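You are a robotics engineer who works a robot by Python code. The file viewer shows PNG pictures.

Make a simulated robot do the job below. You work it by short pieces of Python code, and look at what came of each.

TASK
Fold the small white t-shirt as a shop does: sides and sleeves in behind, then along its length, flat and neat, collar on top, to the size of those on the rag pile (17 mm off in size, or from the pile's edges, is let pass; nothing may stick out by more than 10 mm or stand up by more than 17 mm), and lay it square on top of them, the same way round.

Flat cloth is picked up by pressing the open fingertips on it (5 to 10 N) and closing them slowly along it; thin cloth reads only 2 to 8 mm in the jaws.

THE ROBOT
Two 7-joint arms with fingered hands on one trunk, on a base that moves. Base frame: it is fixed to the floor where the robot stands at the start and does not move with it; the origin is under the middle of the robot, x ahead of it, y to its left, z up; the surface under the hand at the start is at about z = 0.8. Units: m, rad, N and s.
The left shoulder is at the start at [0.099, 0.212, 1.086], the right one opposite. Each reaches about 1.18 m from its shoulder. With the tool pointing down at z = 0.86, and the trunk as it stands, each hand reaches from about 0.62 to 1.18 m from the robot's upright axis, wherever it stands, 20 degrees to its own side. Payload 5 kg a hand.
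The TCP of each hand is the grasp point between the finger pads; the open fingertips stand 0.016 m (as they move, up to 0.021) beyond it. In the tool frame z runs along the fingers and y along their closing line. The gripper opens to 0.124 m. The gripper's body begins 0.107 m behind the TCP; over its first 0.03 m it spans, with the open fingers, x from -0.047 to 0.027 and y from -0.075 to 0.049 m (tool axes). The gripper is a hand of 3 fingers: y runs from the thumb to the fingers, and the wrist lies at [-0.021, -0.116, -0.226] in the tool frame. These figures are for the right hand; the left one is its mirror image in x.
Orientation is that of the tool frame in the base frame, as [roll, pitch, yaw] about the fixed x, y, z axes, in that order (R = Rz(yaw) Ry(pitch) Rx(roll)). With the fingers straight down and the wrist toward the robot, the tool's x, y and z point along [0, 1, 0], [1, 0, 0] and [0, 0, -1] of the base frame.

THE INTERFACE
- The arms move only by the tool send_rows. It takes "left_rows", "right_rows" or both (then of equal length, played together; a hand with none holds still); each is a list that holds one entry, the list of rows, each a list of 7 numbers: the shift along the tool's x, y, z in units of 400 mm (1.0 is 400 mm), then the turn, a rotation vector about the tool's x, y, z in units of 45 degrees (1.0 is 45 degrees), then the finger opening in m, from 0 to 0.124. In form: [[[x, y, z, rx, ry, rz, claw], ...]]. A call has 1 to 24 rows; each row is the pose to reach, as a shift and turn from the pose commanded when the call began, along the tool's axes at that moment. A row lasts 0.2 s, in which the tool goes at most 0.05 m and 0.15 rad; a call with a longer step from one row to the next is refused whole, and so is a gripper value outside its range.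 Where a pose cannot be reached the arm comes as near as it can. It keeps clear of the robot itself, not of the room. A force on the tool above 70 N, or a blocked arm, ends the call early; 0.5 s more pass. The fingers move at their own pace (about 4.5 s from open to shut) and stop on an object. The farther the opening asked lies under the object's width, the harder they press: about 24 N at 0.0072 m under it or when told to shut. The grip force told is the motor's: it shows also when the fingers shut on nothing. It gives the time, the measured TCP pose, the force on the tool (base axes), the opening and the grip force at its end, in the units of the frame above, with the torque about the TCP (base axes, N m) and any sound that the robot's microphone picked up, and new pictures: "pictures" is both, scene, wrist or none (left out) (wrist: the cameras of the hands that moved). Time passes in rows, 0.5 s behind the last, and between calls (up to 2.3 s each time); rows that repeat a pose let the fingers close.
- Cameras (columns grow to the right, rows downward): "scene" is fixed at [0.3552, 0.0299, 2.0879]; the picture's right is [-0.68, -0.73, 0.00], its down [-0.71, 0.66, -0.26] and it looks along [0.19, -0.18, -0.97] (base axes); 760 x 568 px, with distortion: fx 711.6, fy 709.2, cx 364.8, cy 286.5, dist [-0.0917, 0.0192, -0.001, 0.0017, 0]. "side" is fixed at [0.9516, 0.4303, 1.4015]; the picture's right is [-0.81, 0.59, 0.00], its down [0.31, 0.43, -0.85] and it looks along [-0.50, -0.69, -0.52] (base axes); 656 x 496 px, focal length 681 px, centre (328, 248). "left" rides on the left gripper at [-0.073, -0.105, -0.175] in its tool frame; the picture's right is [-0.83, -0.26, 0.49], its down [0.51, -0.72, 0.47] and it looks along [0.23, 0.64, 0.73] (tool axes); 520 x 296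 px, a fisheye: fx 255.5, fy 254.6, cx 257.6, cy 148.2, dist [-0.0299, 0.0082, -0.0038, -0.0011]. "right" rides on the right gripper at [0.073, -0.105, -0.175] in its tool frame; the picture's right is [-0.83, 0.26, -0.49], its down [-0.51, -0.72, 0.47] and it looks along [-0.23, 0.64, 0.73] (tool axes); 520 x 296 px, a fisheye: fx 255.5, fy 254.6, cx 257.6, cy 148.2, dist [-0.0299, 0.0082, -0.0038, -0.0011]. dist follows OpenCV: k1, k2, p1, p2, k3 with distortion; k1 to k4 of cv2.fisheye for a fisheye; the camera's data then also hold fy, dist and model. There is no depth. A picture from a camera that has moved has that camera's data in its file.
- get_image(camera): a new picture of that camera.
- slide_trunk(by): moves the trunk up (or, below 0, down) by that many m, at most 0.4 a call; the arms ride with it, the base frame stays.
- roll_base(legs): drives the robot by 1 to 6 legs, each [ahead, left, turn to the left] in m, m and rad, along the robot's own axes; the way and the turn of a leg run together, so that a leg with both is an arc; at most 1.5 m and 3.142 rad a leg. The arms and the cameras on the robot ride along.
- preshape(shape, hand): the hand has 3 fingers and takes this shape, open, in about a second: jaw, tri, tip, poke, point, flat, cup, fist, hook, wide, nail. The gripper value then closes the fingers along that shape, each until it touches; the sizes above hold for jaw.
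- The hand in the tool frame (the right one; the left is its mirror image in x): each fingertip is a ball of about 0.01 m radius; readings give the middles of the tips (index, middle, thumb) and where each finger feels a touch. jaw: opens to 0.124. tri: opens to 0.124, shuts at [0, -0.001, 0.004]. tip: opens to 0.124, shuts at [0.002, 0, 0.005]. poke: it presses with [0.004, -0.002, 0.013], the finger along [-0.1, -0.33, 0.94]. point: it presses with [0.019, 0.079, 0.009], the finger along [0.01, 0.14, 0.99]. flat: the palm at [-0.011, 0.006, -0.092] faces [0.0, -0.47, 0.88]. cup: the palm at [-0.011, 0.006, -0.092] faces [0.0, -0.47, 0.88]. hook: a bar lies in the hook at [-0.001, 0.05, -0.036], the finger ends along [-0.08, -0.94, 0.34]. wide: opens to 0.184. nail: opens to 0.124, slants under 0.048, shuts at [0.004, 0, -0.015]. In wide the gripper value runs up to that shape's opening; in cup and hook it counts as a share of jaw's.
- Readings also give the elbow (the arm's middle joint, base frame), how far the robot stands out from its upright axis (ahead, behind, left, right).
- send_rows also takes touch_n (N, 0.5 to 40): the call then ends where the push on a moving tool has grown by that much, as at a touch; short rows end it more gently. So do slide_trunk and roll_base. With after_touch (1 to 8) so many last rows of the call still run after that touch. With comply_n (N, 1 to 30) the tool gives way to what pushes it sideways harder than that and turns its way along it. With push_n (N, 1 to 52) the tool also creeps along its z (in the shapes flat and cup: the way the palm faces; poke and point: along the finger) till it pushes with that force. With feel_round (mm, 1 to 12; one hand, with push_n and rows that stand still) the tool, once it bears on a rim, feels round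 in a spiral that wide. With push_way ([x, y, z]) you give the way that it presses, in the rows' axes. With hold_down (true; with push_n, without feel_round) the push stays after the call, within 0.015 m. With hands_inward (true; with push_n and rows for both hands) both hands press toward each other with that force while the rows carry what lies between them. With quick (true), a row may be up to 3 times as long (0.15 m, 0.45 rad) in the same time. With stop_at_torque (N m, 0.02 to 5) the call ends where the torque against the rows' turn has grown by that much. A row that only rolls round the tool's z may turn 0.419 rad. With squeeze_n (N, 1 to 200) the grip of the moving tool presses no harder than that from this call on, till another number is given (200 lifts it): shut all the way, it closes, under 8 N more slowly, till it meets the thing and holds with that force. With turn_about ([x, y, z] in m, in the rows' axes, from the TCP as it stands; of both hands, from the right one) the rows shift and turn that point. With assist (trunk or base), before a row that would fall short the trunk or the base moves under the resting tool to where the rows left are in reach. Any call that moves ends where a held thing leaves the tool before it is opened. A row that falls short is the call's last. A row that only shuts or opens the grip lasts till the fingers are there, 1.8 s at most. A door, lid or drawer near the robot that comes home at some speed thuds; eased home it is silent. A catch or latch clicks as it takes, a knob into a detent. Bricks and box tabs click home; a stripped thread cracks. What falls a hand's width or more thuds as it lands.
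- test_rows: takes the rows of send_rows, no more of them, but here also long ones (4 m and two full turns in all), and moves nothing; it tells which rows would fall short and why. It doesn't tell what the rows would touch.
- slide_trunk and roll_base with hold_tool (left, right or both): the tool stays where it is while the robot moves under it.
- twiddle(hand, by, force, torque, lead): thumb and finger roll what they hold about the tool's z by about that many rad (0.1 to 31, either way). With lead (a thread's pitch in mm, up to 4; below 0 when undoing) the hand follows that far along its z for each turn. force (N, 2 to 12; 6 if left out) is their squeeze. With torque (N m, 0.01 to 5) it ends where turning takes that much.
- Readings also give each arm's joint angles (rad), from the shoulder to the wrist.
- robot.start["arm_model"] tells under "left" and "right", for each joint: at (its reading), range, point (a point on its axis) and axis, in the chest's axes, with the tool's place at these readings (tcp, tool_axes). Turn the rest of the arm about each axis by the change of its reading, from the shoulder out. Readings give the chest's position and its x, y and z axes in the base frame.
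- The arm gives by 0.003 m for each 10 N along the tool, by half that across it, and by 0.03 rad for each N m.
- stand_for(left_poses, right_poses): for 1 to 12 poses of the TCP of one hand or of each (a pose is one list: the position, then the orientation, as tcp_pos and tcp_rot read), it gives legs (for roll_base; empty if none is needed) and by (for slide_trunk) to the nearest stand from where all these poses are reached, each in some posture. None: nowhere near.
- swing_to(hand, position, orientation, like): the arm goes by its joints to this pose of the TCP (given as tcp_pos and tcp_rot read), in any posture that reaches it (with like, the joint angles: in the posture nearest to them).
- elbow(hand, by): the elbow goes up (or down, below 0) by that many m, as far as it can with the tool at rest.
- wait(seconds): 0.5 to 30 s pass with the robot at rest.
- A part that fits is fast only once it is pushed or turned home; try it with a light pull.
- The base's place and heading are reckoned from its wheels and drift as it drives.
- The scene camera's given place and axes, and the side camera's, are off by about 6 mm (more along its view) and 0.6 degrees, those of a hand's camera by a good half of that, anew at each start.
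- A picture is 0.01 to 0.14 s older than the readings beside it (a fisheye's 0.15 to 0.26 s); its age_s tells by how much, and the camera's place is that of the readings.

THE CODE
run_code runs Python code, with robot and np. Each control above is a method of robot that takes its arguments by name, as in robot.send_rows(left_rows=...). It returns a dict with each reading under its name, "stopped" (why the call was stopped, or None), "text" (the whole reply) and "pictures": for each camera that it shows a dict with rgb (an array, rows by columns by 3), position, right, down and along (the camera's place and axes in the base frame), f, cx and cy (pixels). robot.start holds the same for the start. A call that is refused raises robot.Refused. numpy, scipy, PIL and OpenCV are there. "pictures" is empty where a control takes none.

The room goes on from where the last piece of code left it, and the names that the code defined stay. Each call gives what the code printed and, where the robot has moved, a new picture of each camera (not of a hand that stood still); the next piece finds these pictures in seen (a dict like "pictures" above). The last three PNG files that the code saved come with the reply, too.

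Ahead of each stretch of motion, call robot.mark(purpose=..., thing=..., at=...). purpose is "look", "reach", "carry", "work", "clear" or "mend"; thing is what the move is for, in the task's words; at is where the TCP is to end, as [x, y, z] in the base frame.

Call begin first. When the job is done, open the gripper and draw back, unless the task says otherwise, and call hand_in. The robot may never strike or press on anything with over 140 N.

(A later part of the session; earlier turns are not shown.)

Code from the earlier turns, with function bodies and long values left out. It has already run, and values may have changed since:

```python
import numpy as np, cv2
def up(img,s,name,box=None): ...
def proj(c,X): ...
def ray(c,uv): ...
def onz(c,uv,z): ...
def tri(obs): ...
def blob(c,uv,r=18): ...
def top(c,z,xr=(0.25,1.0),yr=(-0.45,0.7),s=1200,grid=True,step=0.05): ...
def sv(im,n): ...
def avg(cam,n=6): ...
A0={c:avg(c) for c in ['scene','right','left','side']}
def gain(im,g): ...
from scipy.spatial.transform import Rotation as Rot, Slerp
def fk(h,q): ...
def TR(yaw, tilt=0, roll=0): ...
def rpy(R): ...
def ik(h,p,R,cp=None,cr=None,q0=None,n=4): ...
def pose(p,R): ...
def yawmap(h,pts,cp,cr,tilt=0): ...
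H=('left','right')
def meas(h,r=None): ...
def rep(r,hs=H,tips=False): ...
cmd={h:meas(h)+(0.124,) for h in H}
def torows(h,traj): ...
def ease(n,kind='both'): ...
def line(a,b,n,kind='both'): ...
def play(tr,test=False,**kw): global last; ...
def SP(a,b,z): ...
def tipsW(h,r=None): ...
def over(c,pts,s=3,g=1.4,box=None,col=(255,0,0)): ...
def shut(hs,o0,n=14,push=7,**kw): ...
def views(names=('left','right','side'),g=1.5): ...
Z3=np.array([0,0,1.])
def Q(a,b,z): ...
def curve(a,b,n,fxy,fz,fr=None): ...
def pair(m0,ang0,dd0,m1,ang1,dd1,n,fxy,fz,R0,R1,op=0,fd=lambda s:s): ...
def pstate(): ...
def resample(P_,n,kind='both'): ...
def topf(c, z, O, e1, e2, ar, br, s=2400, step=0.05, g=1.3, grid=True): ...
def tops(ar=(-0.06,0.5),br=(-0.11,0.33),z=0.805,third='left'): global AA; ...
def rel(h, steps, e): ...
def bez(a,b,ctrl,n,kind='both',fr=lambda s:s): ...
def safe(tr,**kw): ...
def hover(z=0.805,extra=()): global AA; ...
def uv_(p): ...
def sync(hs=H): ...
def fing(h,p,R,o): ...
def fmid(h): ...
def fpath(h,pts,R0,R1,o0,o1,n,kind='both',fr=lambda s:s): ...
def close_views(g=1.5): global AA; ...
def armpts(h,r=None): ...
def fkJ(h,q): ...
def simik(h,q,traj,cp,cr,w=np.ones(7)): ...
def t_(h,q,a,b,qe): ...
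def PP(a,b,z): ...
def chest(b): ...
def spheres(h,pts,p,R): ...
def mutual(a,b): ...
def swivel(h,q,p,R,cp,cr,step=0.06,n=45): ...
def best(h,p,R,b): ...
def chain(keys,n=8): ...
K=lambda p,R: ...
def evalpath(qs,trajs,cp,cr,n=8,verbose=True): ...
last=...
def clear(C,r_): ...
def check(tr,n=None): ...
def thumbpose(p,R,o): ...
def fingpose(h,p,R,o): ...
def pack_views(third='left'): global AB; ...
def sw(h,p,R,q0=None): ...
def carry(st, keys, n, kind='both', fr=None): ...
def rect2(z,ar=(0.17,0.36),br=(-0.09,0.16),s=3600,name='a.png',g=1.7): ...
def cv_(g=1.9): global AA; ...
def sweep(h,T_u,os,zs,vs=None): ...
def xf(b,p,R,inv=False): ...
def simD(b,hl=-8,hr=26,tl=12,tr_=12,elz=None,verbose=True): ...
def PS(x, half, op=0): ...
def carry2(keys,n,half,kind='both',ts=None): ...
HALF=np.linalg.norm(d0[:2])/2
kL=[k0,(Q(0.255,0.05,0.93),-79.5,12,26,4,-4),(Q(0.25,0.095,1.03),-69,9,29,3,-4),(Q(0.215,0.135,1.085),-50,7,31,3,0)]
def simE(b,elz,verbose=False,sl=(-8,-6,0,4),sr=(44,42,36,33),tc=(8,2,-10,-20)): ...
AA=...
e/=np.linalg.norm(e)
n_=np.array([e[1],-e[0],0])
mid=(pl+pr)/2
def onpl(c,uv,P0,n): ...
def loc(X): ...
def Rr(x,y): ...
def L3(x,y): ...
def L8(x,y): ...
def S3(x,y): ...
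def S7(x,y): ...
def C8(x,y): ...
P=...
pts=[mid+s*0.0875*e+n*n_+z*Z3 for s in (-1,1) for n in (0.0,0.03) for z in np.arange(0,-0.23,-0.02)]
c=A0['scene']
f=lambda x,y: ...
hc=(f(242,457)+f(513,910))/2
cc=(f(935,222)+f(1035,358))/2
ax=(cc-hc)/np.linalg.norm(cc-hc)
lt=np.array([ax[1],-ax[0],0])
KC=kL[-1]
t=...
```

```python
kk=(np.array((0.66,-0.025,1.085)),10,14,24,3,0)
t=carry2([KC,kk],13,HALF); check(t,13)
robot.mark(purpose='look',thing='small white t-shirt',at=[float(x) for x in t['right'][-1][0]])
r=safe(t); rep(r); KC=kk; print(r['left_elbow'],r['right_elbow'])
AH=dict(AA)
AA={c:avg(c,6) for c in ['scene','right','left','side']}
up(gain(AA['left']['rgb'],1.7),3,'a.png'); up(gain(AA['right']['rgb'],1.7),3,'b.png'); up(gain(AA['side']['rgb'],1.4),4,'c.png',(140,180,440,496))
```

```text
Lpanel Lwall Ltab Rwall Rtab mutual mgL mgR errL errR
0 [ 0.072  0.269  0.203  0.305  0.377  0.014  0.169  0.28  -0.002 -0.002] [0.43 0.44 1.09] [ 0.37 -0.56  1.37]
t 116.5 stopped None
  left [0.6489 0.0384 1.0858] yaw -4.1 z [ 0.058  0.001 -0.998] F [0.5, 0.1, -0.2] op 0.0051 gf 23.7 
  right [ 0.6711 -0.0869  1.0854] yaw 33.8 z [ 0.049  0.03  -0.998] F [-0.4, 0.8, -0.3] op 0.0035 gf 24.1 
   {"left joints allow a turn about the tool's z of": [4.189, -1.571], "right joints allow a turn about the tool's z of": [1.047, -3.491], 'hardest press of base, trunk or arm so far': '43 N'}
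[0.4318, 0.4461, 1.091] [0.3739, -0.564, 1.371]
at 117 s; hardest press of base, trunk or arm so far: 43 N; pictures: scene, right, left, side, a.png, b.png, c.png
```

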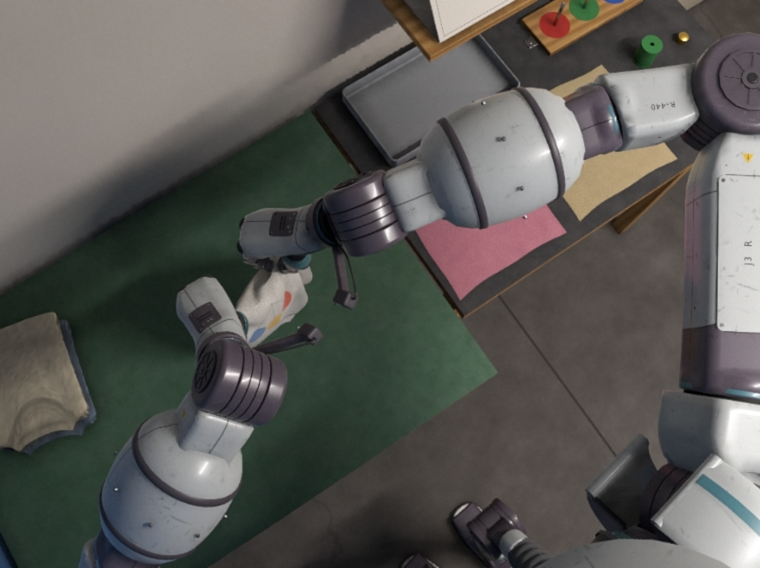

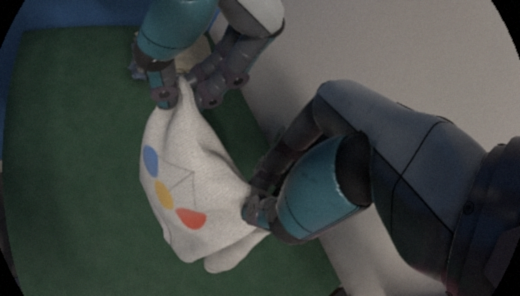

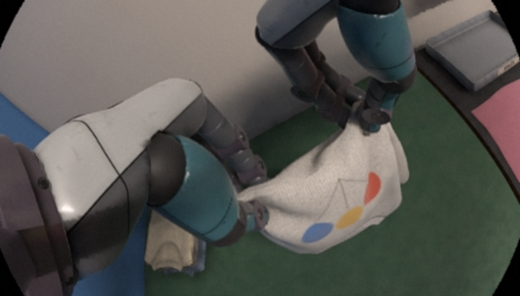

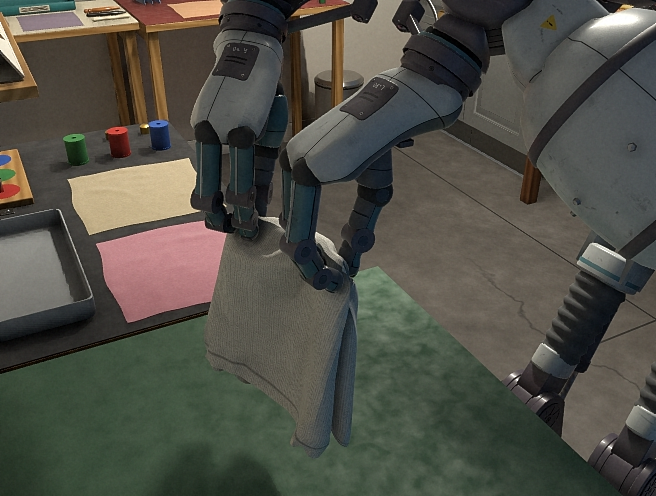

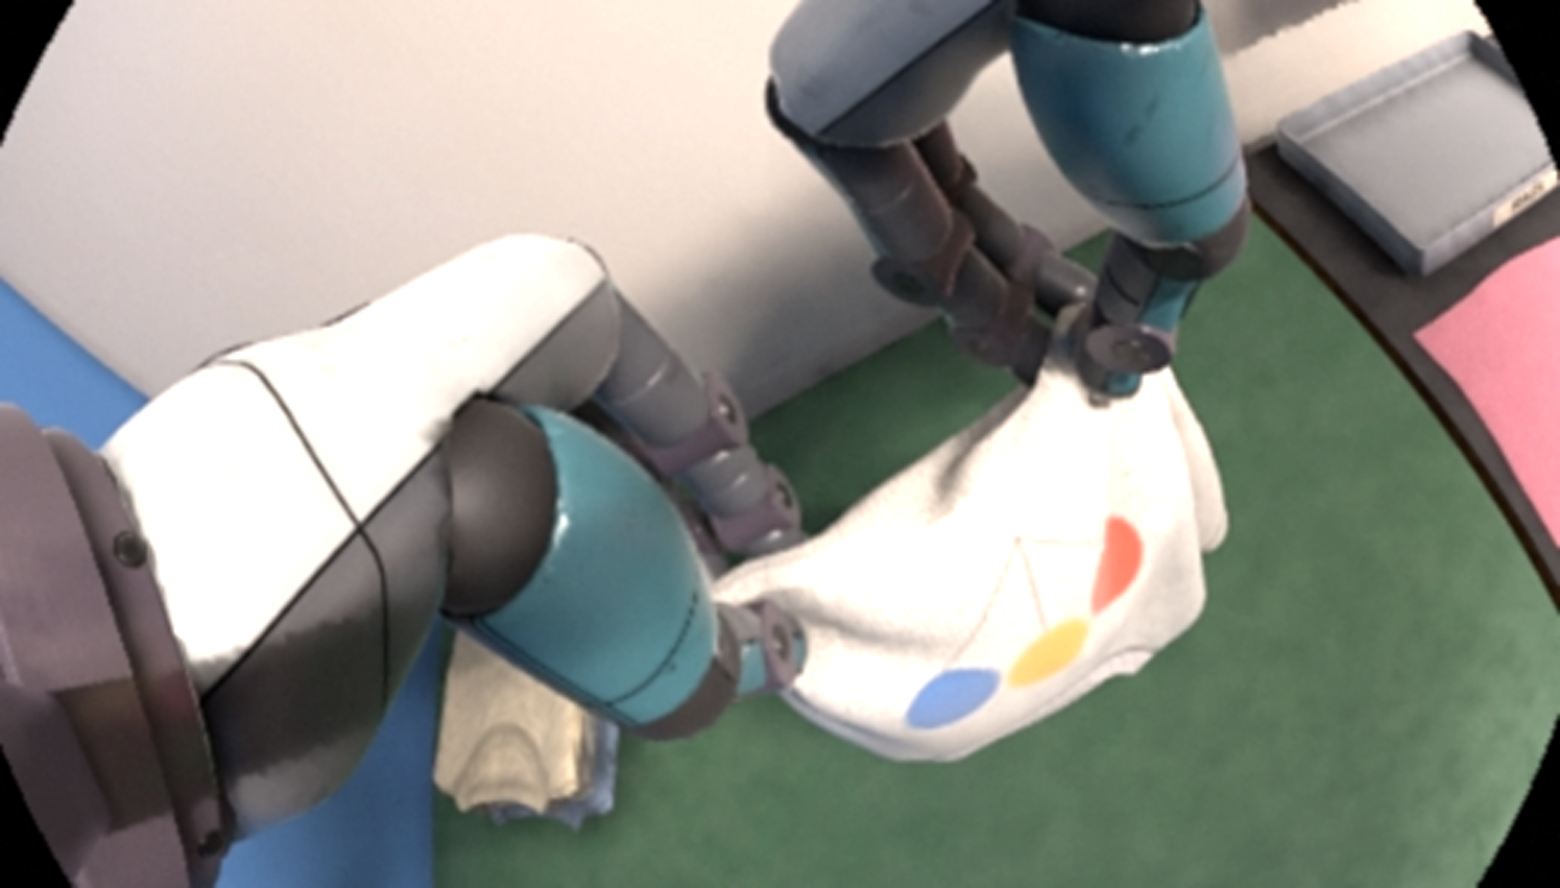

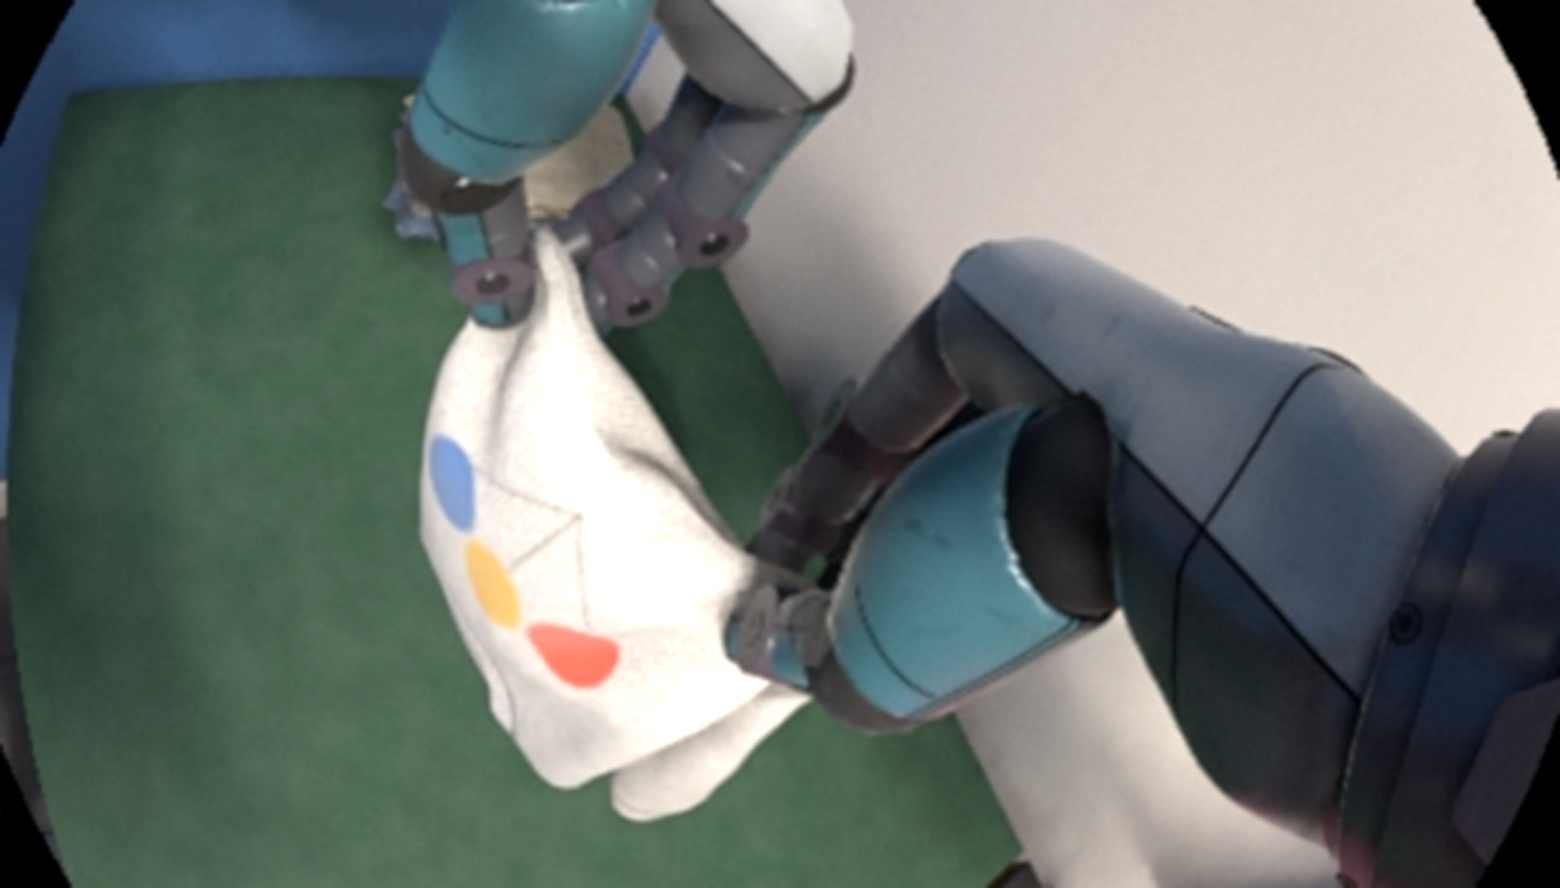

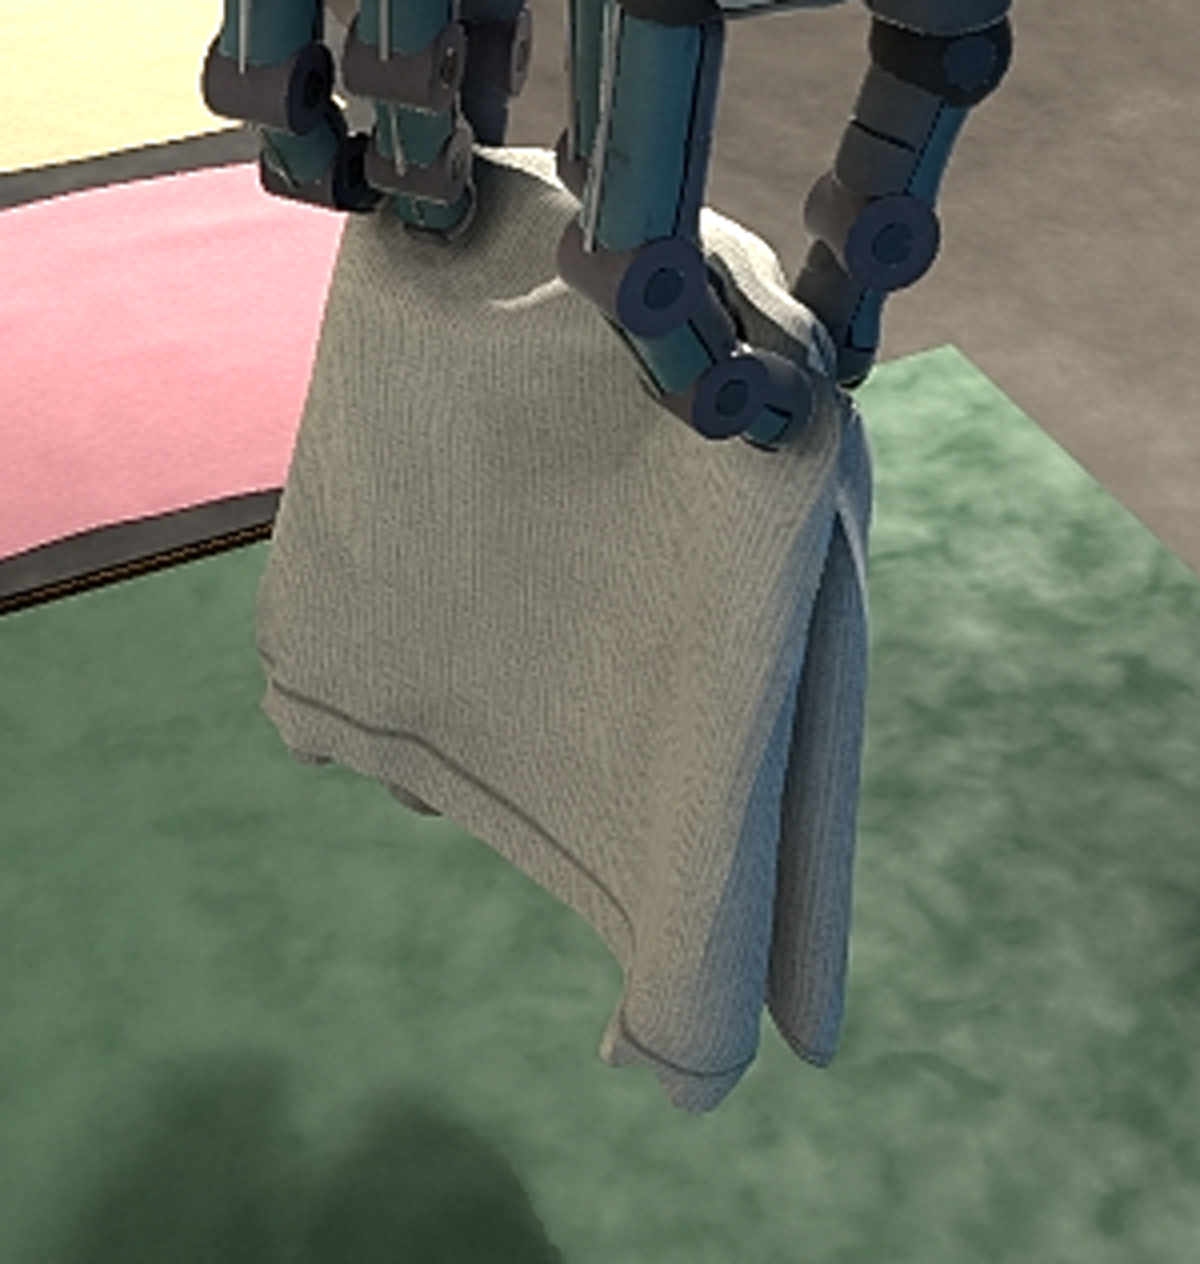

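```python
pl,pr=meas('left')[0],meas('right')[0]; e=(pl-pr); e[2]=0; e/=np.linalg.norm(e); n_=np.array([e[1],-e[0],0]); mid=(pl+pr)/2
def S4(x,y): return (140+x/4-0.38,180+y/4-0.38)
for c in AA: print(c,loc(AA[c]['position']))
for z in (-0.17,-0.18,-0.19):
    print(z,'stitch',[tuple(loc(onz(AA['side'],S4(*uv),mid[2]+z))[:2].round(3)) for uv in [(258,650),(272,685),(370,732),(410,735),(520,812),(630,920),(622,1025),(690,1073),(752,1060)]])
P={'Rhem':[('side',S4(262,705)),('right',L3(690,800))],'Rhem2':[('side',S4(262,705)),('left',L3(1226,520))],'Rhem3':[('side',S4(305,762)),('right',L3(618,800))],
 'Rsh':[('side',S4(430,812)),('right',L3(565,785))],'RshL':[('side',S4(430,812)),('left',L3(1200,610))]}
for k,ob in P.items():
    X,res=tri([(AA[c],uv) for c,uv in ob]); print(k,loc(X),res)
def planeview(c,n0,er=(-0.16,0.16),zr=(-0.27,0.05),s=3000,g=1.5):
    a=np.arange(er[0],er[1],1/s); b=np.arange(zr[1],zr[0],-1/s); A_,B_=np.meshgrid(a,b)
    uv=proj(c,mid+n0*n_+A_.reshape(-1,1)*e+B_.reshape(-1,1)*Z3).astype(np.float32).reshape(A_.shape+(2,))
    im=cv2.remap(gain(c['rgb'],g),uv[...,0],uv[...,1],cv2.INTER_CUBIC)
    for x in np.arange(-0.15,0.16,0.05): k=int((x-er[0])*s); cv2.line(im,(k,0),(k,im.shape[0]),(255,255,0),1); cv2.putText(im,'%.2f'%x,(k+2,14),0,0.5,(255,255,0),1)
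    for y in np.arange(-0.25,0.05,0.05): k=int((zr[1]-y)*s); cv2.line(im,(0,k),(im.shape[1],k),(255,255,0),1); cv2.putText(im,'%.2f'%y,(2,k-2),0,0.5,(255,255,0),1)
    return im
sv(planeview(AA['side'],0.03),'a.png')
up(gain(AA['scene']['rgb'],1.3),8,'b.png',(200,220,350,370))
up(gain(AA['right']['rgb'],1.25),7,'c.png',(130,110,310,290))
```

```text
scene [-0.2907  0.1065  1.0023]
right [-0.134  -0.0413  0.1675]
left [-0.1296  0.0199  0.1684]
side [0.3664 0.3967 0.3159]
-0.17 stitch [(np.float64(0.039), np.float64(-0.112)), (np.float64(0.045), np.float64(-0.097)), (np.float64(0.039), np.float64(-0.063)), (np.float64(0.032), np.float64(-0.054)), (np.float64(0.032), np.float64(-0.011)), (np.float64(0.038), np.float64(0.037)), (np.float64(0.063), np.float64(0.06)), (np.float64(0.062), np.float64(0.082)), (np.float64(0.05), np.float64(0.089))]
-0.18 stitch [(np.float64(0.032), np.float64(-0.122)), (np.float64(0.039), np.float64(-0.108)), (np.float64(0.032), np.float64(-0.072)), (np.float64(0.025), np.float64(-0.064)), (np.float64(0.025), np.float64(-0.02)), (np.float64(0.032), np.float64(0.029)), (np.float64(0.057), np.float64(0.053)), (np.float64(0.056), np.float64(0.075)), (np.float64(0.043), np.float64(0.083))]
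-0.19 stitch [(np.float64(0.025), np.float64(-0.133)), (np.float64(0.032), np.float64(-0.118)), (np.float64(0.025), np.float64(-0.082)), (np.float64(0.018), np.float64(-0.073)), (np.float64(0.018), np.float64(-0.028)), (np.float64(0.025), np.float64(0.022)), (np.float64(0.051), np.float64(0.046)), (np.float64(0.05), np.float64(0.069)), (np.float64(0.036), np.float64(0.077))]
Rhem [ 0.0274 -0.1299 -0.208 ] [array([0.6, 0.2]), array([0.5, 0. ])]
Rhem2 [ 0.0122 -0.1287 -0.2255] [array([12.9,  6. ]), array([  1.1, -10.1])]
Rhem3 [ 0.0138 -0.1145 -0.2331] [array([9.1, 2.9]), array([6.8, 0.7])]
Rsh [-0.0032 -0.0858 -0.2433] [array([5.2, 1.3]), array([3.8, 0.5])]
RshL [-0.0091 -0.0834 -0.2496] [array([10.6,  3.8]), array([ 1.2, -7.9])]
at 117 s; hardest press of base, trunk or arm so far: 43 N; pictures: a.png, b.png, c.png
```

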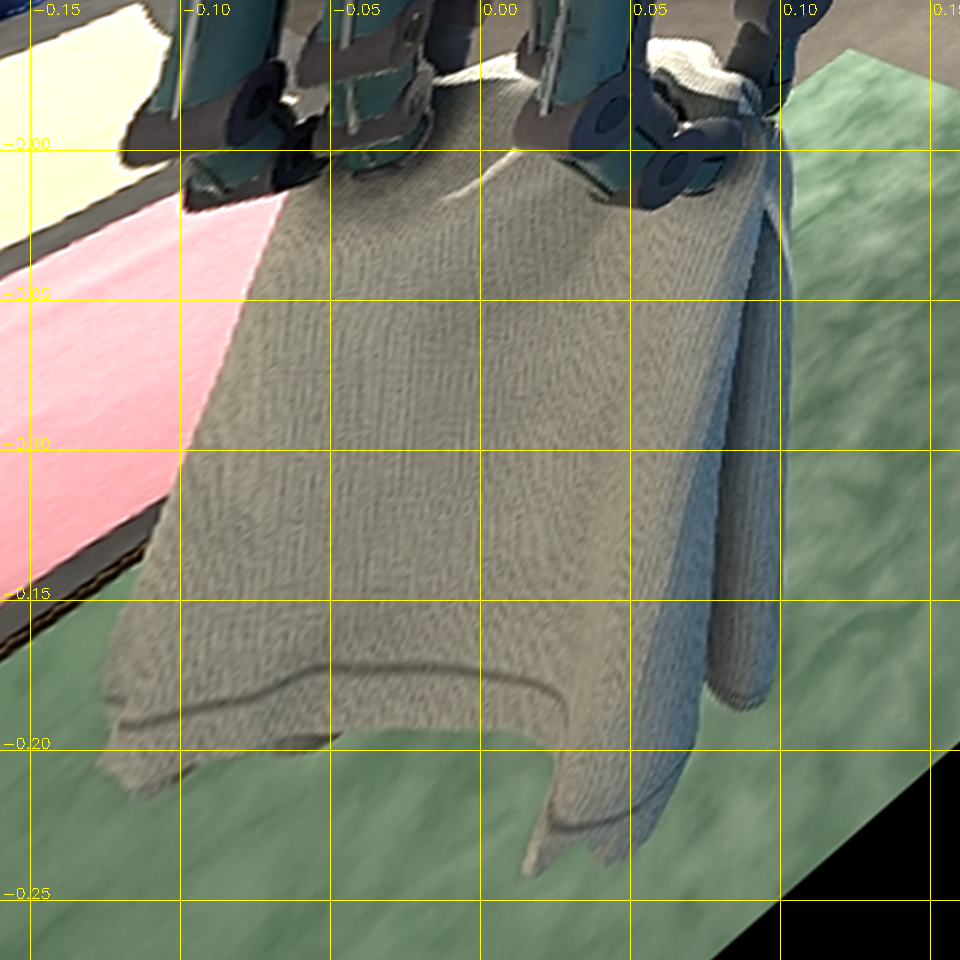

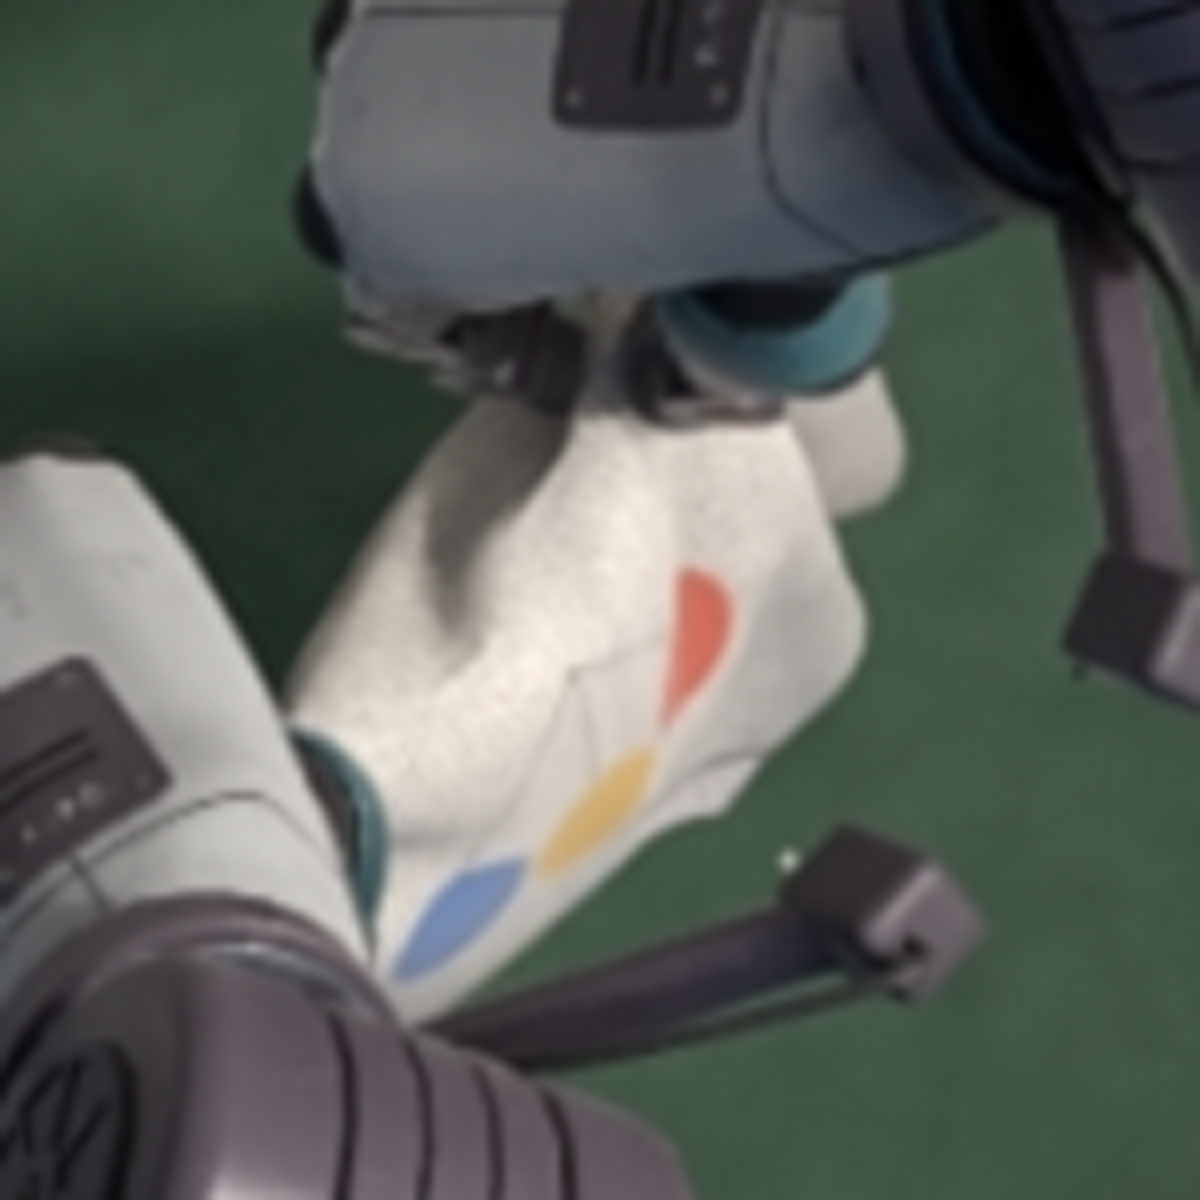

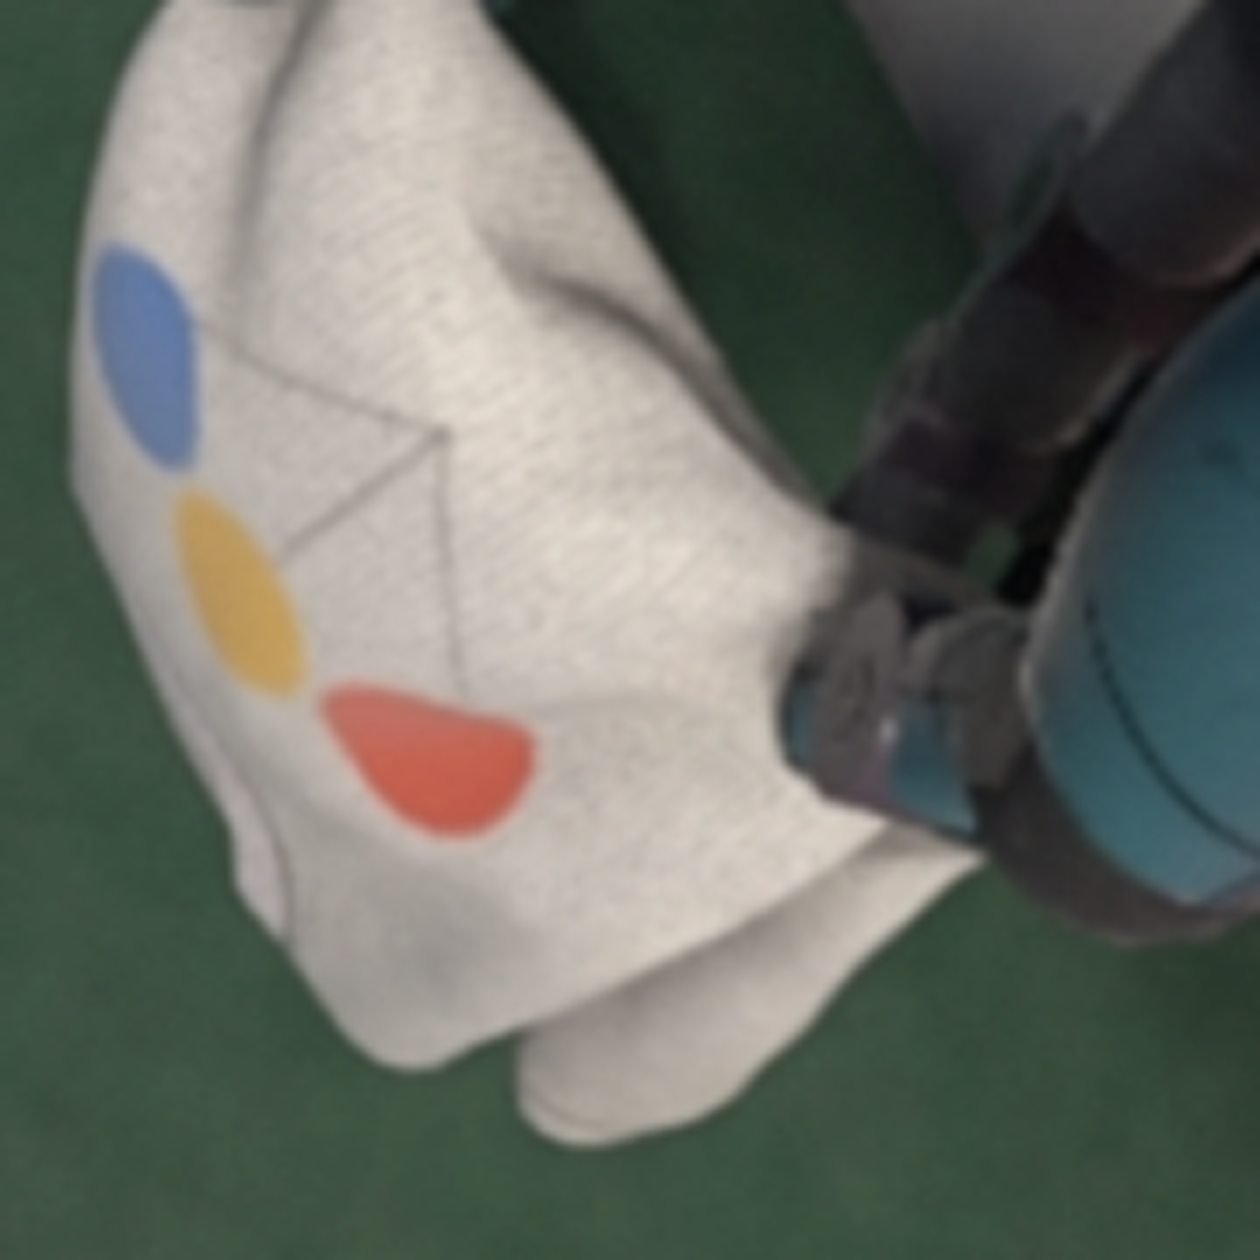

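```python
def PS(x,half,op=0):
    x=list(x)+[0,0]
    e=np.array([-np.sin(np.radians(x[3])),np.cos(np.radians(x[3])),0]); f=np.array([e[1],-e[0],0]); C=Rot.from_rotvec(-e*np.radians(x[7])).as_matrix()
    RL,RR=[Rot.from_rotvec(f*np.radians(v)).as_matrix() for v in x[8:10]]
    return {'left':(np.array(x[:3])+half*e,RL@C@TR(x[3]-x[4],x[6]),op),'right':(np.array(x[:3])-half*e,RR@C@TR(x[3]+x[5],x[6]),op)}
KC=tuple(KC[:6])+(0,0)
cp=np.array(last['chest position']); cr=np.array(last['chest axes']).T
L=swivel('left',np.array(last['left_joint angles']),*cmd['left'][:2],cp,cr,0.06,30)
for q,pts,mg in L[::3]: print('mg %.2f'%mg,q.round(2),pts[3].round(2),np.round(clear(*spheres('left',pts,*cmd['left'][:2])),3))
def laykeys(b0=-0.003):
    return [(PP(-0.025,b0,1.09),-19.6,-4,31,3,6,8,12),(PP(0.04,b0,1.045),-19.6,-4,31,3,2,7,11),(PP(0.092,b0,1.004),-19.6,-2,31,3,-4,6,10),(PP(0.14,b0,0.958),-19.6,0,31,3,-10,4,7),(PP(0.178,b0,0.918),-19.6,2,31,3,-16,3,5),(PP(0.203,b0,0.891),-19.6,3,31,3,-20,2,4)]
def simF(b,q,k,verbose=False):
    cp2,cr2=xf(b,cp,cr)
    ks=(xf(b,k[0],np.eye(3))[0],k[1]+b[2])+tuple(k[2:]); lk=laykeys()
    t1=carry2([ks,lk[0]],14,HALF); q,r1=evalpath(q,t1,cp2,cr2,n=4,verbose=verbose)
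    t2=carry2(lk,16,HALF); q,r2=evalpath(q,t2,cp2,cr2,n=4,verbose=verbose)
    return r1.min(0),r2.min(0)
for b in [(0.10,-0.02,10),(0.12,-0.02,20)]:
    for x in L[::3]:
        if x[1][3][2]>1.1 or x[2]<0: continue
        a_,b_=simF(b,{'left':x[0],'right':last['right_joint angles']},KC); print(b,x[1][3].round(2),a_[:8].round(3),b_[:8].round(3))
```

```text
mg 0.32 [ 2.4   0.66 -2.    2.19  1.02 -1.19  1.62] [0.43 0.48 1.44] [0.063 0.345 0.377]
mg 0.32 [ 2.3   0.69 -1.89  2.19  1.   -1.27  1.57] [0.43 0.49 1.4 ] [0.051 0.345 0.377]
mg 0.32 [ 2.2   0.71 -1.77  2.19  0.97 -1.34  1.52] [0.44 0.5  1.36] [0.043 0.345 0.377]
mg 0.32 [ 2.09  0.72 -1.66  2.19  0.95 -1.41  1.47] [0.44 0.5  1.33] [0.039 0.345 0.377]
mg 0.32 [ 1.99  0.72 -1.54  2.19  0.92 -1.48  1.42] [0.44 0.5  1.29] [0.038 0.345 0.377]
mg 0.32 [ 1.88  0.72 -1.43  2.19  0.88 -1.54  1.37] [0.44 0.5  1.26] [0.04  0.345 0.37 ]
mg 0.32 [ 1.78  0.7  -1.31  2.19  0.85 -1.61  1.31] [0.44 0.49 1.22] [0.045 0.345 0.335]
mg 0.32 [ 1.68  0.68 -1.2   2.19  0.8  -1.67  1.25] [0.44 0.49 1.18] [0.054 0.345 0.299]
mg 0.27 [ 1.59  0.64 -1.09  2.19  0.76 -1.73  1.19] [0.44 0.47 1.15] [0.067 0.345 0.263]
mg 0.21 [ 1.5   0.6  -0.99  2.19  0.7  -1.8   1.12] [0.44 0.46 1.11] [0.083 0.345 0.228]
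mg 0.17 [ 1.44  0.57 -0.92  2.19  0.66 -1.84  1.07] [0.43 0.44 1.09] [0.097 0.345 0.205]
mg 0.12 [ 1.36  0.51 -0.83  2.19  0.6  -1.89  0.99] [0.43 0.42 1.06] [0.12  0.345 0.171]
mg 0.06 [ 1.29  0.44 -0.74  2.19  0.53 -1.94  0.9 ] [0.42 0.4  1.03] [0.146 0.345 0.14 ]
mg 0.02 [ 1.22  0.37 -0.66  2.19  0.45 -1.99  0.81] [0.41 0.37 1.  ] [0.177 0.345 0.112]
mg -0.02 [ 1.17  0.3  -0.58  2.19  0.37 -2.03  0.71] [0.4  0.33 0.97] [0.209 0.345 0.087]
mg -0.05 [ 1.12  0.22 -0.52  2.19  0.28 -2.06  0.61] [0.39 0.3  0.95] [0.244 0.345 0.067]
mg -0.07 [ 1.08  0.14 -0.45  2.19  0.18 -2.08  0.5 ] [0.38 0.27 0.93] [0.281 0.345 0.051]
mg -0.09 [ 1.04  0.06 -0.4   2.19  0.09 -2.09  0.39] [0.37 0.23 0.92] [0.319 0.345 0.039]
mg -0.09 [ 1.01 -0.02 -0.34  2.19 -0.01 -2.1   0.28] [0.36 0.19 0.91] [0.358 0.345 0.032]
mg -0.09 [ 0.98 -0.1  -0.29  2.19 -0.1  -2.09  0.17] [0.35 0.15 0.91] [0.399 0.345 0.029]
(0.1, -0.02, 10) [0.43 0.44 1.09] [-0.078  0.279  0.207  0.222  0.37   0.01   0.199  0.399] [-0.074  0.039  0.188  0.061  0.182  0.011  0.61   0.529]
(0.1, -0.02, 10) [0.43 0.42 1.06] [-0.066  0.279  0.173  0.222  0.37   0.01   0.141  0.399] [-0.062  0.039  0.188  0.061  0.182  0.011  0.61   0.529]
(0.1, -0.02, 10) [0.42 0.4  1.03] [-0.049  0.279  0.142  0.222  0.37   0.01   0.087  0.399] [-0.044  0.039  0.187  0.061  0.182  0.011  0.61   0.529]
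(0.1, -0.02, 10) [0.41 0.37 1.  ] [-0.025  0.279  0.113  0.222  0.37   0.01   0.039  0.399] [-0.021  0.039  0.165  0.061  0.182  0.011  0.575  0.529]
(0.12, -0.02, 20) [0.43 0.44 1.09] [-0.063  0.302  0.22   0.192  0.37   0.01   0.202  0.385] [-0.06   0.039  0.188  0.061  0.182  0.011  0.613  0.498]
(0.12, -0.02, 20) [0.43 0.42 1.06] [-0.05   0.302  0.186  0.192  0.37   0.01   0.144  0.385] [-0.046  0.039  0.188  0.061  0.182  0.011  0.594  0.498]
(0.12, -0.02, 20) [0.42 0.4  1.03] [-0.032  0.302  0.154  0.192  0.37   0.01   0.091  0.385] [-0.028  0.039  0.188  0.061  0.182  0.011  0.574  0.498]
(0.12, -0.02, 20) [0.41 0.37 1.  ] [-0.011  0.302  0.124  0.192  0.37   0.01   0.043  0.385] [-0.007  0.039  0.171  0.061  0.182  0.011  0.551  0.498]
at 117 s; hardest press of base, trunk or arm so far: 43 N; pictures: none, as the robot has not moved
```

```python
q0={h:last[h+'_joint angles'] for h in H}
def simG(b,tgt,elz,verbose=False):
    m1=xf(b,tgt,np.eye(3),True)[0]
    kA=(m1,-19.6-b[2],0,31,3,6,4,7)
    tA=carry2([KC,kA],11,HALF); q,r0=evalpath(q0,tA,cp,cr,n=11,verbose=verbose)
    L=swivel('left',q['left'],*tA['left'][-1][:2],cp,cr,0.05,40)
    ylow=min(L,key=lambda x:x[1][3][2])[1][3][1]
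    x=min([x for x in L if x[1][3][1]>=ylow],key=lambda x:abs(x[1][3][2]-elz)); q['left']=x[0]
    a_,b_=simF(b,q,kA,verbose)
    print(b,m1.round(3),'A',r0.min(0)[[0,5,6,7]].round(3),'elb',x[1][3].round(2),'mg %.2f'%x[2],'| B',a_[:8].round(3),'| lay',b_[:8].round(3))
    return kA,tA
for b in [(0.11,-0.02,16),(0.10,-0.02,22),(0.08,0.0,20)]:
    for tgt in (PP(-0.03,-0.10,1.095),PP(-0.0,-0.14,1.095)):
        for elz in (0.97,0.94): simG(b,tgt,elz)
```

```text
(0.11, -0.02, 16) [0.67  0.159 1.095] A [-0.035  0.012  0.207  0.317] elb [0.33 0.45 0.97] mg 0.34 | B [0.016 0.302 0.134 0.223 0.37  0.011 0.344 0.395] | lay [0.02  0.039 0.125 0.061 0.182 0.011 0.441 0.547]
(0.11, -0.02, 16) [0.67  0.159 1.095] A [-0.035  0.012  0.207  0.317] elb [0.34 0.39 0.94] mg 0.23 | B [0.034 0.302 0.092 0.223 0.37  0.011 0.233 0.395] | lay [0.036 0.039 0.098 0.061 0.182 0.011 0.346 0.547]
(0.11, -0.02, 16) [0.671 0.109 1.095] A [-0.012  0.012  0.205  0.29 ] elb [0.35 0.43 0.97] mg 0.35 | B [0.013 0.301 0.124 0.216 0.37  0.011 0.354 0.328] | lay [0.016 0.039 0.131 0.061 0.182 0.011 0.464 0.543]
(0.11, -0.02, 16) [0.671 0.109 1.095] A [-0.012  0.012  0.205  0.29 ] elb [0.36 0.36 0.94] mg 0.22 | B [0.034 0.301 0.078 0.216 0.37  0.011 0.228 0.328] | lay [0.036 0.039 0.097 0.061 0.182 0.011 0.345 0.543]
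(0.1, -0.02, 22) [0.692 0.085 1.095] A [0.009 0.012 0.21  0.302] elb [0.38 0.39 0.97] mg 0.34 | B [0.024 0.302 0.137 0.214 0.37  0.011 0.345 0.354] | lay [0.028 0.039 0.135 0.061 0.182 0.011 0.387 0.528]
(0.1, -0.02, 22) [0.692 0.085 1.095] A [0.009 0.012 0.21  0.302] elb [0.38 0.31 0.94] mg 0.20 | B [0.034 0.302 0.086 0.214 0.37  0.011 0.205 0.354] | lay [0.036 0.039 0.099 0.061 0.182 0.011 0.328 0.528]
(0.1, -0.02, 22) [0.688 0.035 1.095] A [0.034 0.012 0.207 0.264] elb [0.39 0.37 0.97] mg 0.34 | B [0.023 0.301 0.124 0.209 0.37  0.011 0.346 0.288] | lay [0.026 0.039 0.138 0.061 0.182 0.011 0.389 0.524]
(0.1, -0.02, 22) [0.688 0.035 1.095] A [0.034 0.012 0.207 0.264] elb [0.39 0.29 0.94] mg 0.21 | B [0.034 0.301 0.077 0.209 0.37  0.011 0.214 0.288] | lay [0.036 0.039 0.101 0.061 0.182 0.011 0.333 0.524]
(0.08, 0.0, 20) [0.701 0.083 1.095] A [0.012 0.012 0.209 0.317] elb [0.38 0.39 0.97] mg 0.34 | B [0.02  0.302 0.138 0.239 0.37  0.011 0.346 0.366] | lay [0.023 0.039 0.137 0.061 0.182 0.011 0.325 0.57 ]
(0.08, 0.0, 20) [0.701 0.083 1.095] A [0.012 0.012 0.209 0.317] elb [0.38 0.29 0.94] mg 0.19 | B [0.034 0.302 0.083 0.239 0.37  0.011 0.194 0.366] | lay [0.036 0.039 0.098 0.061 0.182 0.011 0.319 0.57 ]
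(0.08, 0.0, 20) [0.699 0.033 1.095] A [0.038 0.012 0.206 0.284] elb [0.39 0.36 0.97] mg 0.34 | B [0.018 0.301 0.125 0.236 0.37  0.011 0.348 0.307] | lay [0.022 0.039 0.14  0.061 0.182 0.011 0.325 0.566]
(0.08, 0.0, 20) [0.699 0.033 1.095] A [0.038 0.012 0.206 0.284] elb [0.39 0.27 0.94] mg 0.20 | B [0.034 0.301 0.075 0.236 0.37  0.011 0.205 0.307] | lay [0.036 0.039 0.099 0.061 0.182 0.011 0.323 0.566]
at 117 s; hardest press of base, trunk or arm so far: 43 N; pictures: none, as the robot has not moved
```

```python
bB=(0.10,-0.01,22)
kA=(np.array((0.695,0.01,1.108)),-41.6,7,29,3,0,0,1)
tA=carry2([KC,kA],11,HALF); qA,r0=evalpath(q0,tA,cp,cr,n=4)
L=swivel('left',qA['left'],*tA['left'][-1][:2],cp,cr,0.05,40)
ylow=min(L,key=lambda x:x[1][3][2])[1][3][1]
for elz in (1.02,1.0,0.985,0.97):
    x=min([x for x in L if x[1][3][1]>=ylow],key=lambda x:abs(x[1][3][2]-elz))
    a_,b_=simF(bB,{'left':x[0],'right':qA['right']},kA); print(x[1][3].round(3),'mg %.2f'%x[2],a_[:8].round(3),b_[:8].round(3))
assert r0[:,0].min()>0.05
robot.mark(purpose='carry',thing='small white t-shirt',at=[float(x) for x in tA['right'][-1][0]])
r=safe(tA); rep(r); KC=kA; print(r['left_elbow'],r['right_elbow'])
```

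```text
Lpanel Lwall Ltab Rwall Rtab mutual mgL mgR errL errR
0 [ 0.071  0.316  0.207  0.306  0.379  0.014  0.212  0.348 -0.001 -0.001] [0.42 0.47 1.1 ] [ 0.39 -0.55  1.38]
1 [ 0.062  0.28   0.22   0.315  0.387  0.014  0.437  0.325 -0.    -0.   ] [0.42 0.48 1.11] [ 0.43 -0.5   1.4 ]
2 [ 0.064  0.263  0.232  0.326  0.397  0.015  0.599  0.334 -0.001 -0.002] [0.43 0.48 1.12] [ 0.45 -0.46  1.41]
[0.426 0.375 1.021] mg 0.32 [0.008 0.28  0.154 0.216 0.37  0.011 0.325 0.356] [0.012 0.039 0.155 0.061 0.182 0.011 0.404 0.545]
[0.425 0.335 0.998] mg 0.23 [0.022 0.28  0.126 0.216 0.37  0.011 0.238 0.356] [0.026 0.039 0.132 0.061 0.182 0.011 0.383 0.545]
[0.423 0.304 0.985] mg 0.17 [0.033 0.28  0.108 0.216 0.37  0.011 0.177 0.356] [0.036 0.039 0.115 0.061 0.182 0.011 0.366 0.545]
[0.42 0.25 0.97] mg 0.08 [0.034 0.28  0.087 0.216 0.37  0.011 0.086 0.356] [0.036 0.039 0.092 0.061 0.182 0.011 0.303 0.545]
t 119.9 stopped None
  left [0.7364 0.0584 1.1085] yaw -48.6 z [ 0.04  -0.038 -0.998] F [-0.1, 0.3, 0.3] op 0.0051 gf 24.1 
  right [ 0.6529 -0.0367  1.1077] yaw -12.8 z [ 0.065  0.003 -0.998] F [0.2, -0.8, -0.5] op 0.0035 gf 23.9 
   {"left joints allow a turn about the tool's z of": [3.142, -2.793], "right joints allow a turn about the tool's z of": [0.873, -4.189], 'hardest press of base, trunk or arm so far': '43 N'}
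[0.4259, 0.4762, 1.121] [0.45, -0.463, 1.4059]
at 120 s; hardest press of base, trunk or arm so far: 43 N; pictures: scene, right, left, side
```

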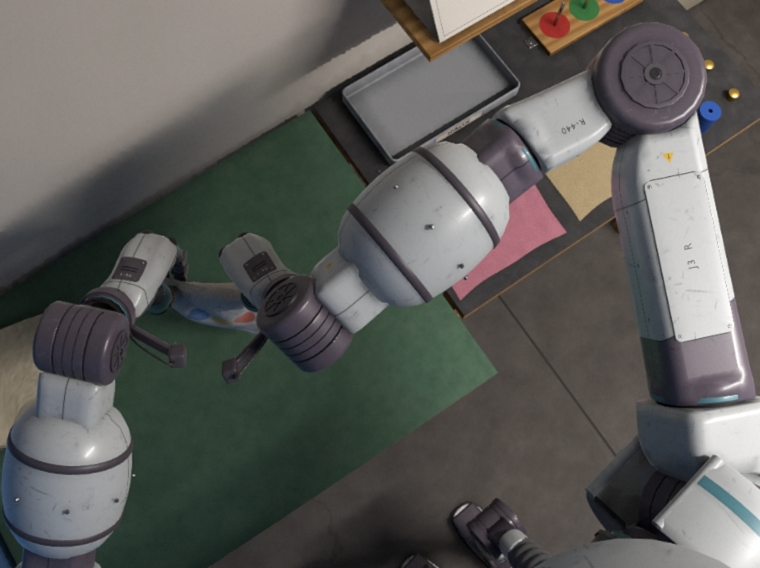

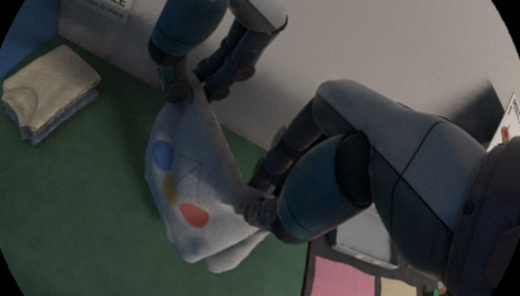

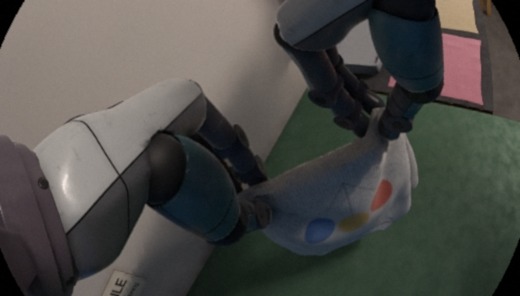

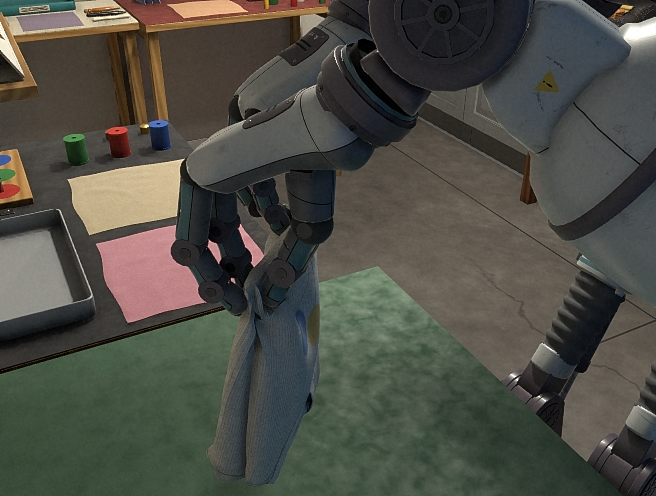

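```python
AI={c:avg(c,5) for c in ['right']}
robot.mark(purpose='carry',thing='small white t-shirt',at=[float(x) for x in xf(bB,*cmd['right'][:2])[0]])
last=robot.elbow(hand='left',by=-0.138); rep(last); print(last['left_elbow'],last['left_joint angles'])
cp=np.array(last['chest position']); cr=np.array(last['chest axes']).T
a_,b_=simF(bB,{h:last[h+'_joint angles'] for h in H},KC); print(a_.round(3),b_.round(3))
if a_[0]>0.025 and not last['stopped']:
    th=np.radians(bB[2]); V=np.array([[np.sin(th),-(1-np.cos(th))],[1-np.cos(th),np.sin(th)]])/th
    al=np.linalg.solve(V,bB[:2]); print(al)
    last=robot.roll_base(legs=[[float(al[0]),float(al[1]),float(th)]]); rep(last); print(last['text'])
```

```text
t 122.2 stopped None
  left [0.7367 0.0576 1.1089] yaw -48.7 z [ 0.039 -0.042 -0.998] F [0.0, 0.2, 0.2] op 0.0051 gf 24.0 
  right [ 0.6531 -0.0378  1.108 ] yaw -12.7 z [ 0.065  0.002 -0.998] F [0.2, 0.1, 0.0] op 0.0035 gf 24.3 
   {'hardest press of base, trunk or arm so far': '43 N'}
[0.4219, 0.308, 0.986] [1.208, 0.223, -0.286, 1.854, 0.815, -1.827, -0.155]
[ 0.033  0.28   0.11   0.215  0.37   0.011  0.184  0.357 -0.    -0.   ] [ 0.036  0.039  0.117  0.061  0.182  0.011  0.369  0.546 -0.002 -0.002]
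[ 0.0968 -0.0291]
t 124.5 stopped None
  left [0.7629 0.3165 1.1095] yaw -27.0 z [ 0.052 -0.021 -0.998] F [-0.2, 0.3, 0.4] op 0.0051 gf 23.7 
  right [0.7205 0.1972 1.108 ] yaw 9.0 z [ 0.059  0.026 -0.998] F [0.0, -0.2, -0.6] op 0.0035 gf 24.0 
   {'hardest press of base, trunk or arm so far': '43 N'}
t: 124.5
left_tcp_pos: [0.7629, 0.3165, 1.1095]
left_tcp_rot: [3.086, -0.005, 1.1]
left_force: [-0.2, 0.3, 0.4]
left_torque: [-0.02, 0.02, -0.04]
left_opening: 0.0051
left_finger_force: 23.7
left_shape: jaw
left_fingertips: [[-0.0089, 0.0103, 0.0041], [0.0165, 0.0108, 0.0043], [0.0012, -0.0106, 0.0022]]
left_joint angles: [1.21, 0.225, -0.29, 1.852, 0.815, -1.829, -0.155]
left_elbow: [0.379, 0.4329, 0.987]
right_tcp_pos: [0.7205, 0.1972, 1.108]
right_tcp_rot: [3.079, -0.016, 1.729]
right_force: [0.0, -0.2, -0.6]
right_torque: [0.06, -0.06, 0.01]
right_opening: 0.0035
right_finger_force: 24.0
right_shape: jaw
right_fingertips: [[0.0085, 0.0115, 0.0049], [-0.0166, 0.0089, 0.0042], [0.0033, -0.0105, 0.0029]]
right_joint angles: [2.297, 0.623, -1.833, 2.164, 1.049, -1.497, 1.817]
right_elbow: [0.69, -0.2728, 1.4071]
trunk travel left (down, up): [-0.475, 0.088]
robot x, y, heading: [0.1005, -0.0097, 0.382]
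stands out: [0.8, 0.26, 0.38, 0.54]
chest position: [0.1384, 0.0049, 1.2928]
chest axes: [[0.8556, 0.3411, -0.3893], [-0.3703, 0.9289, 0.0001], [0.3616, 0.1441, 0.9211]]
hardest press of base, trunk or arm so far: 43 N
at 124 s; hardest press of base, trunk or arm so far: 43 N; pictures: scene, right, left, side
```

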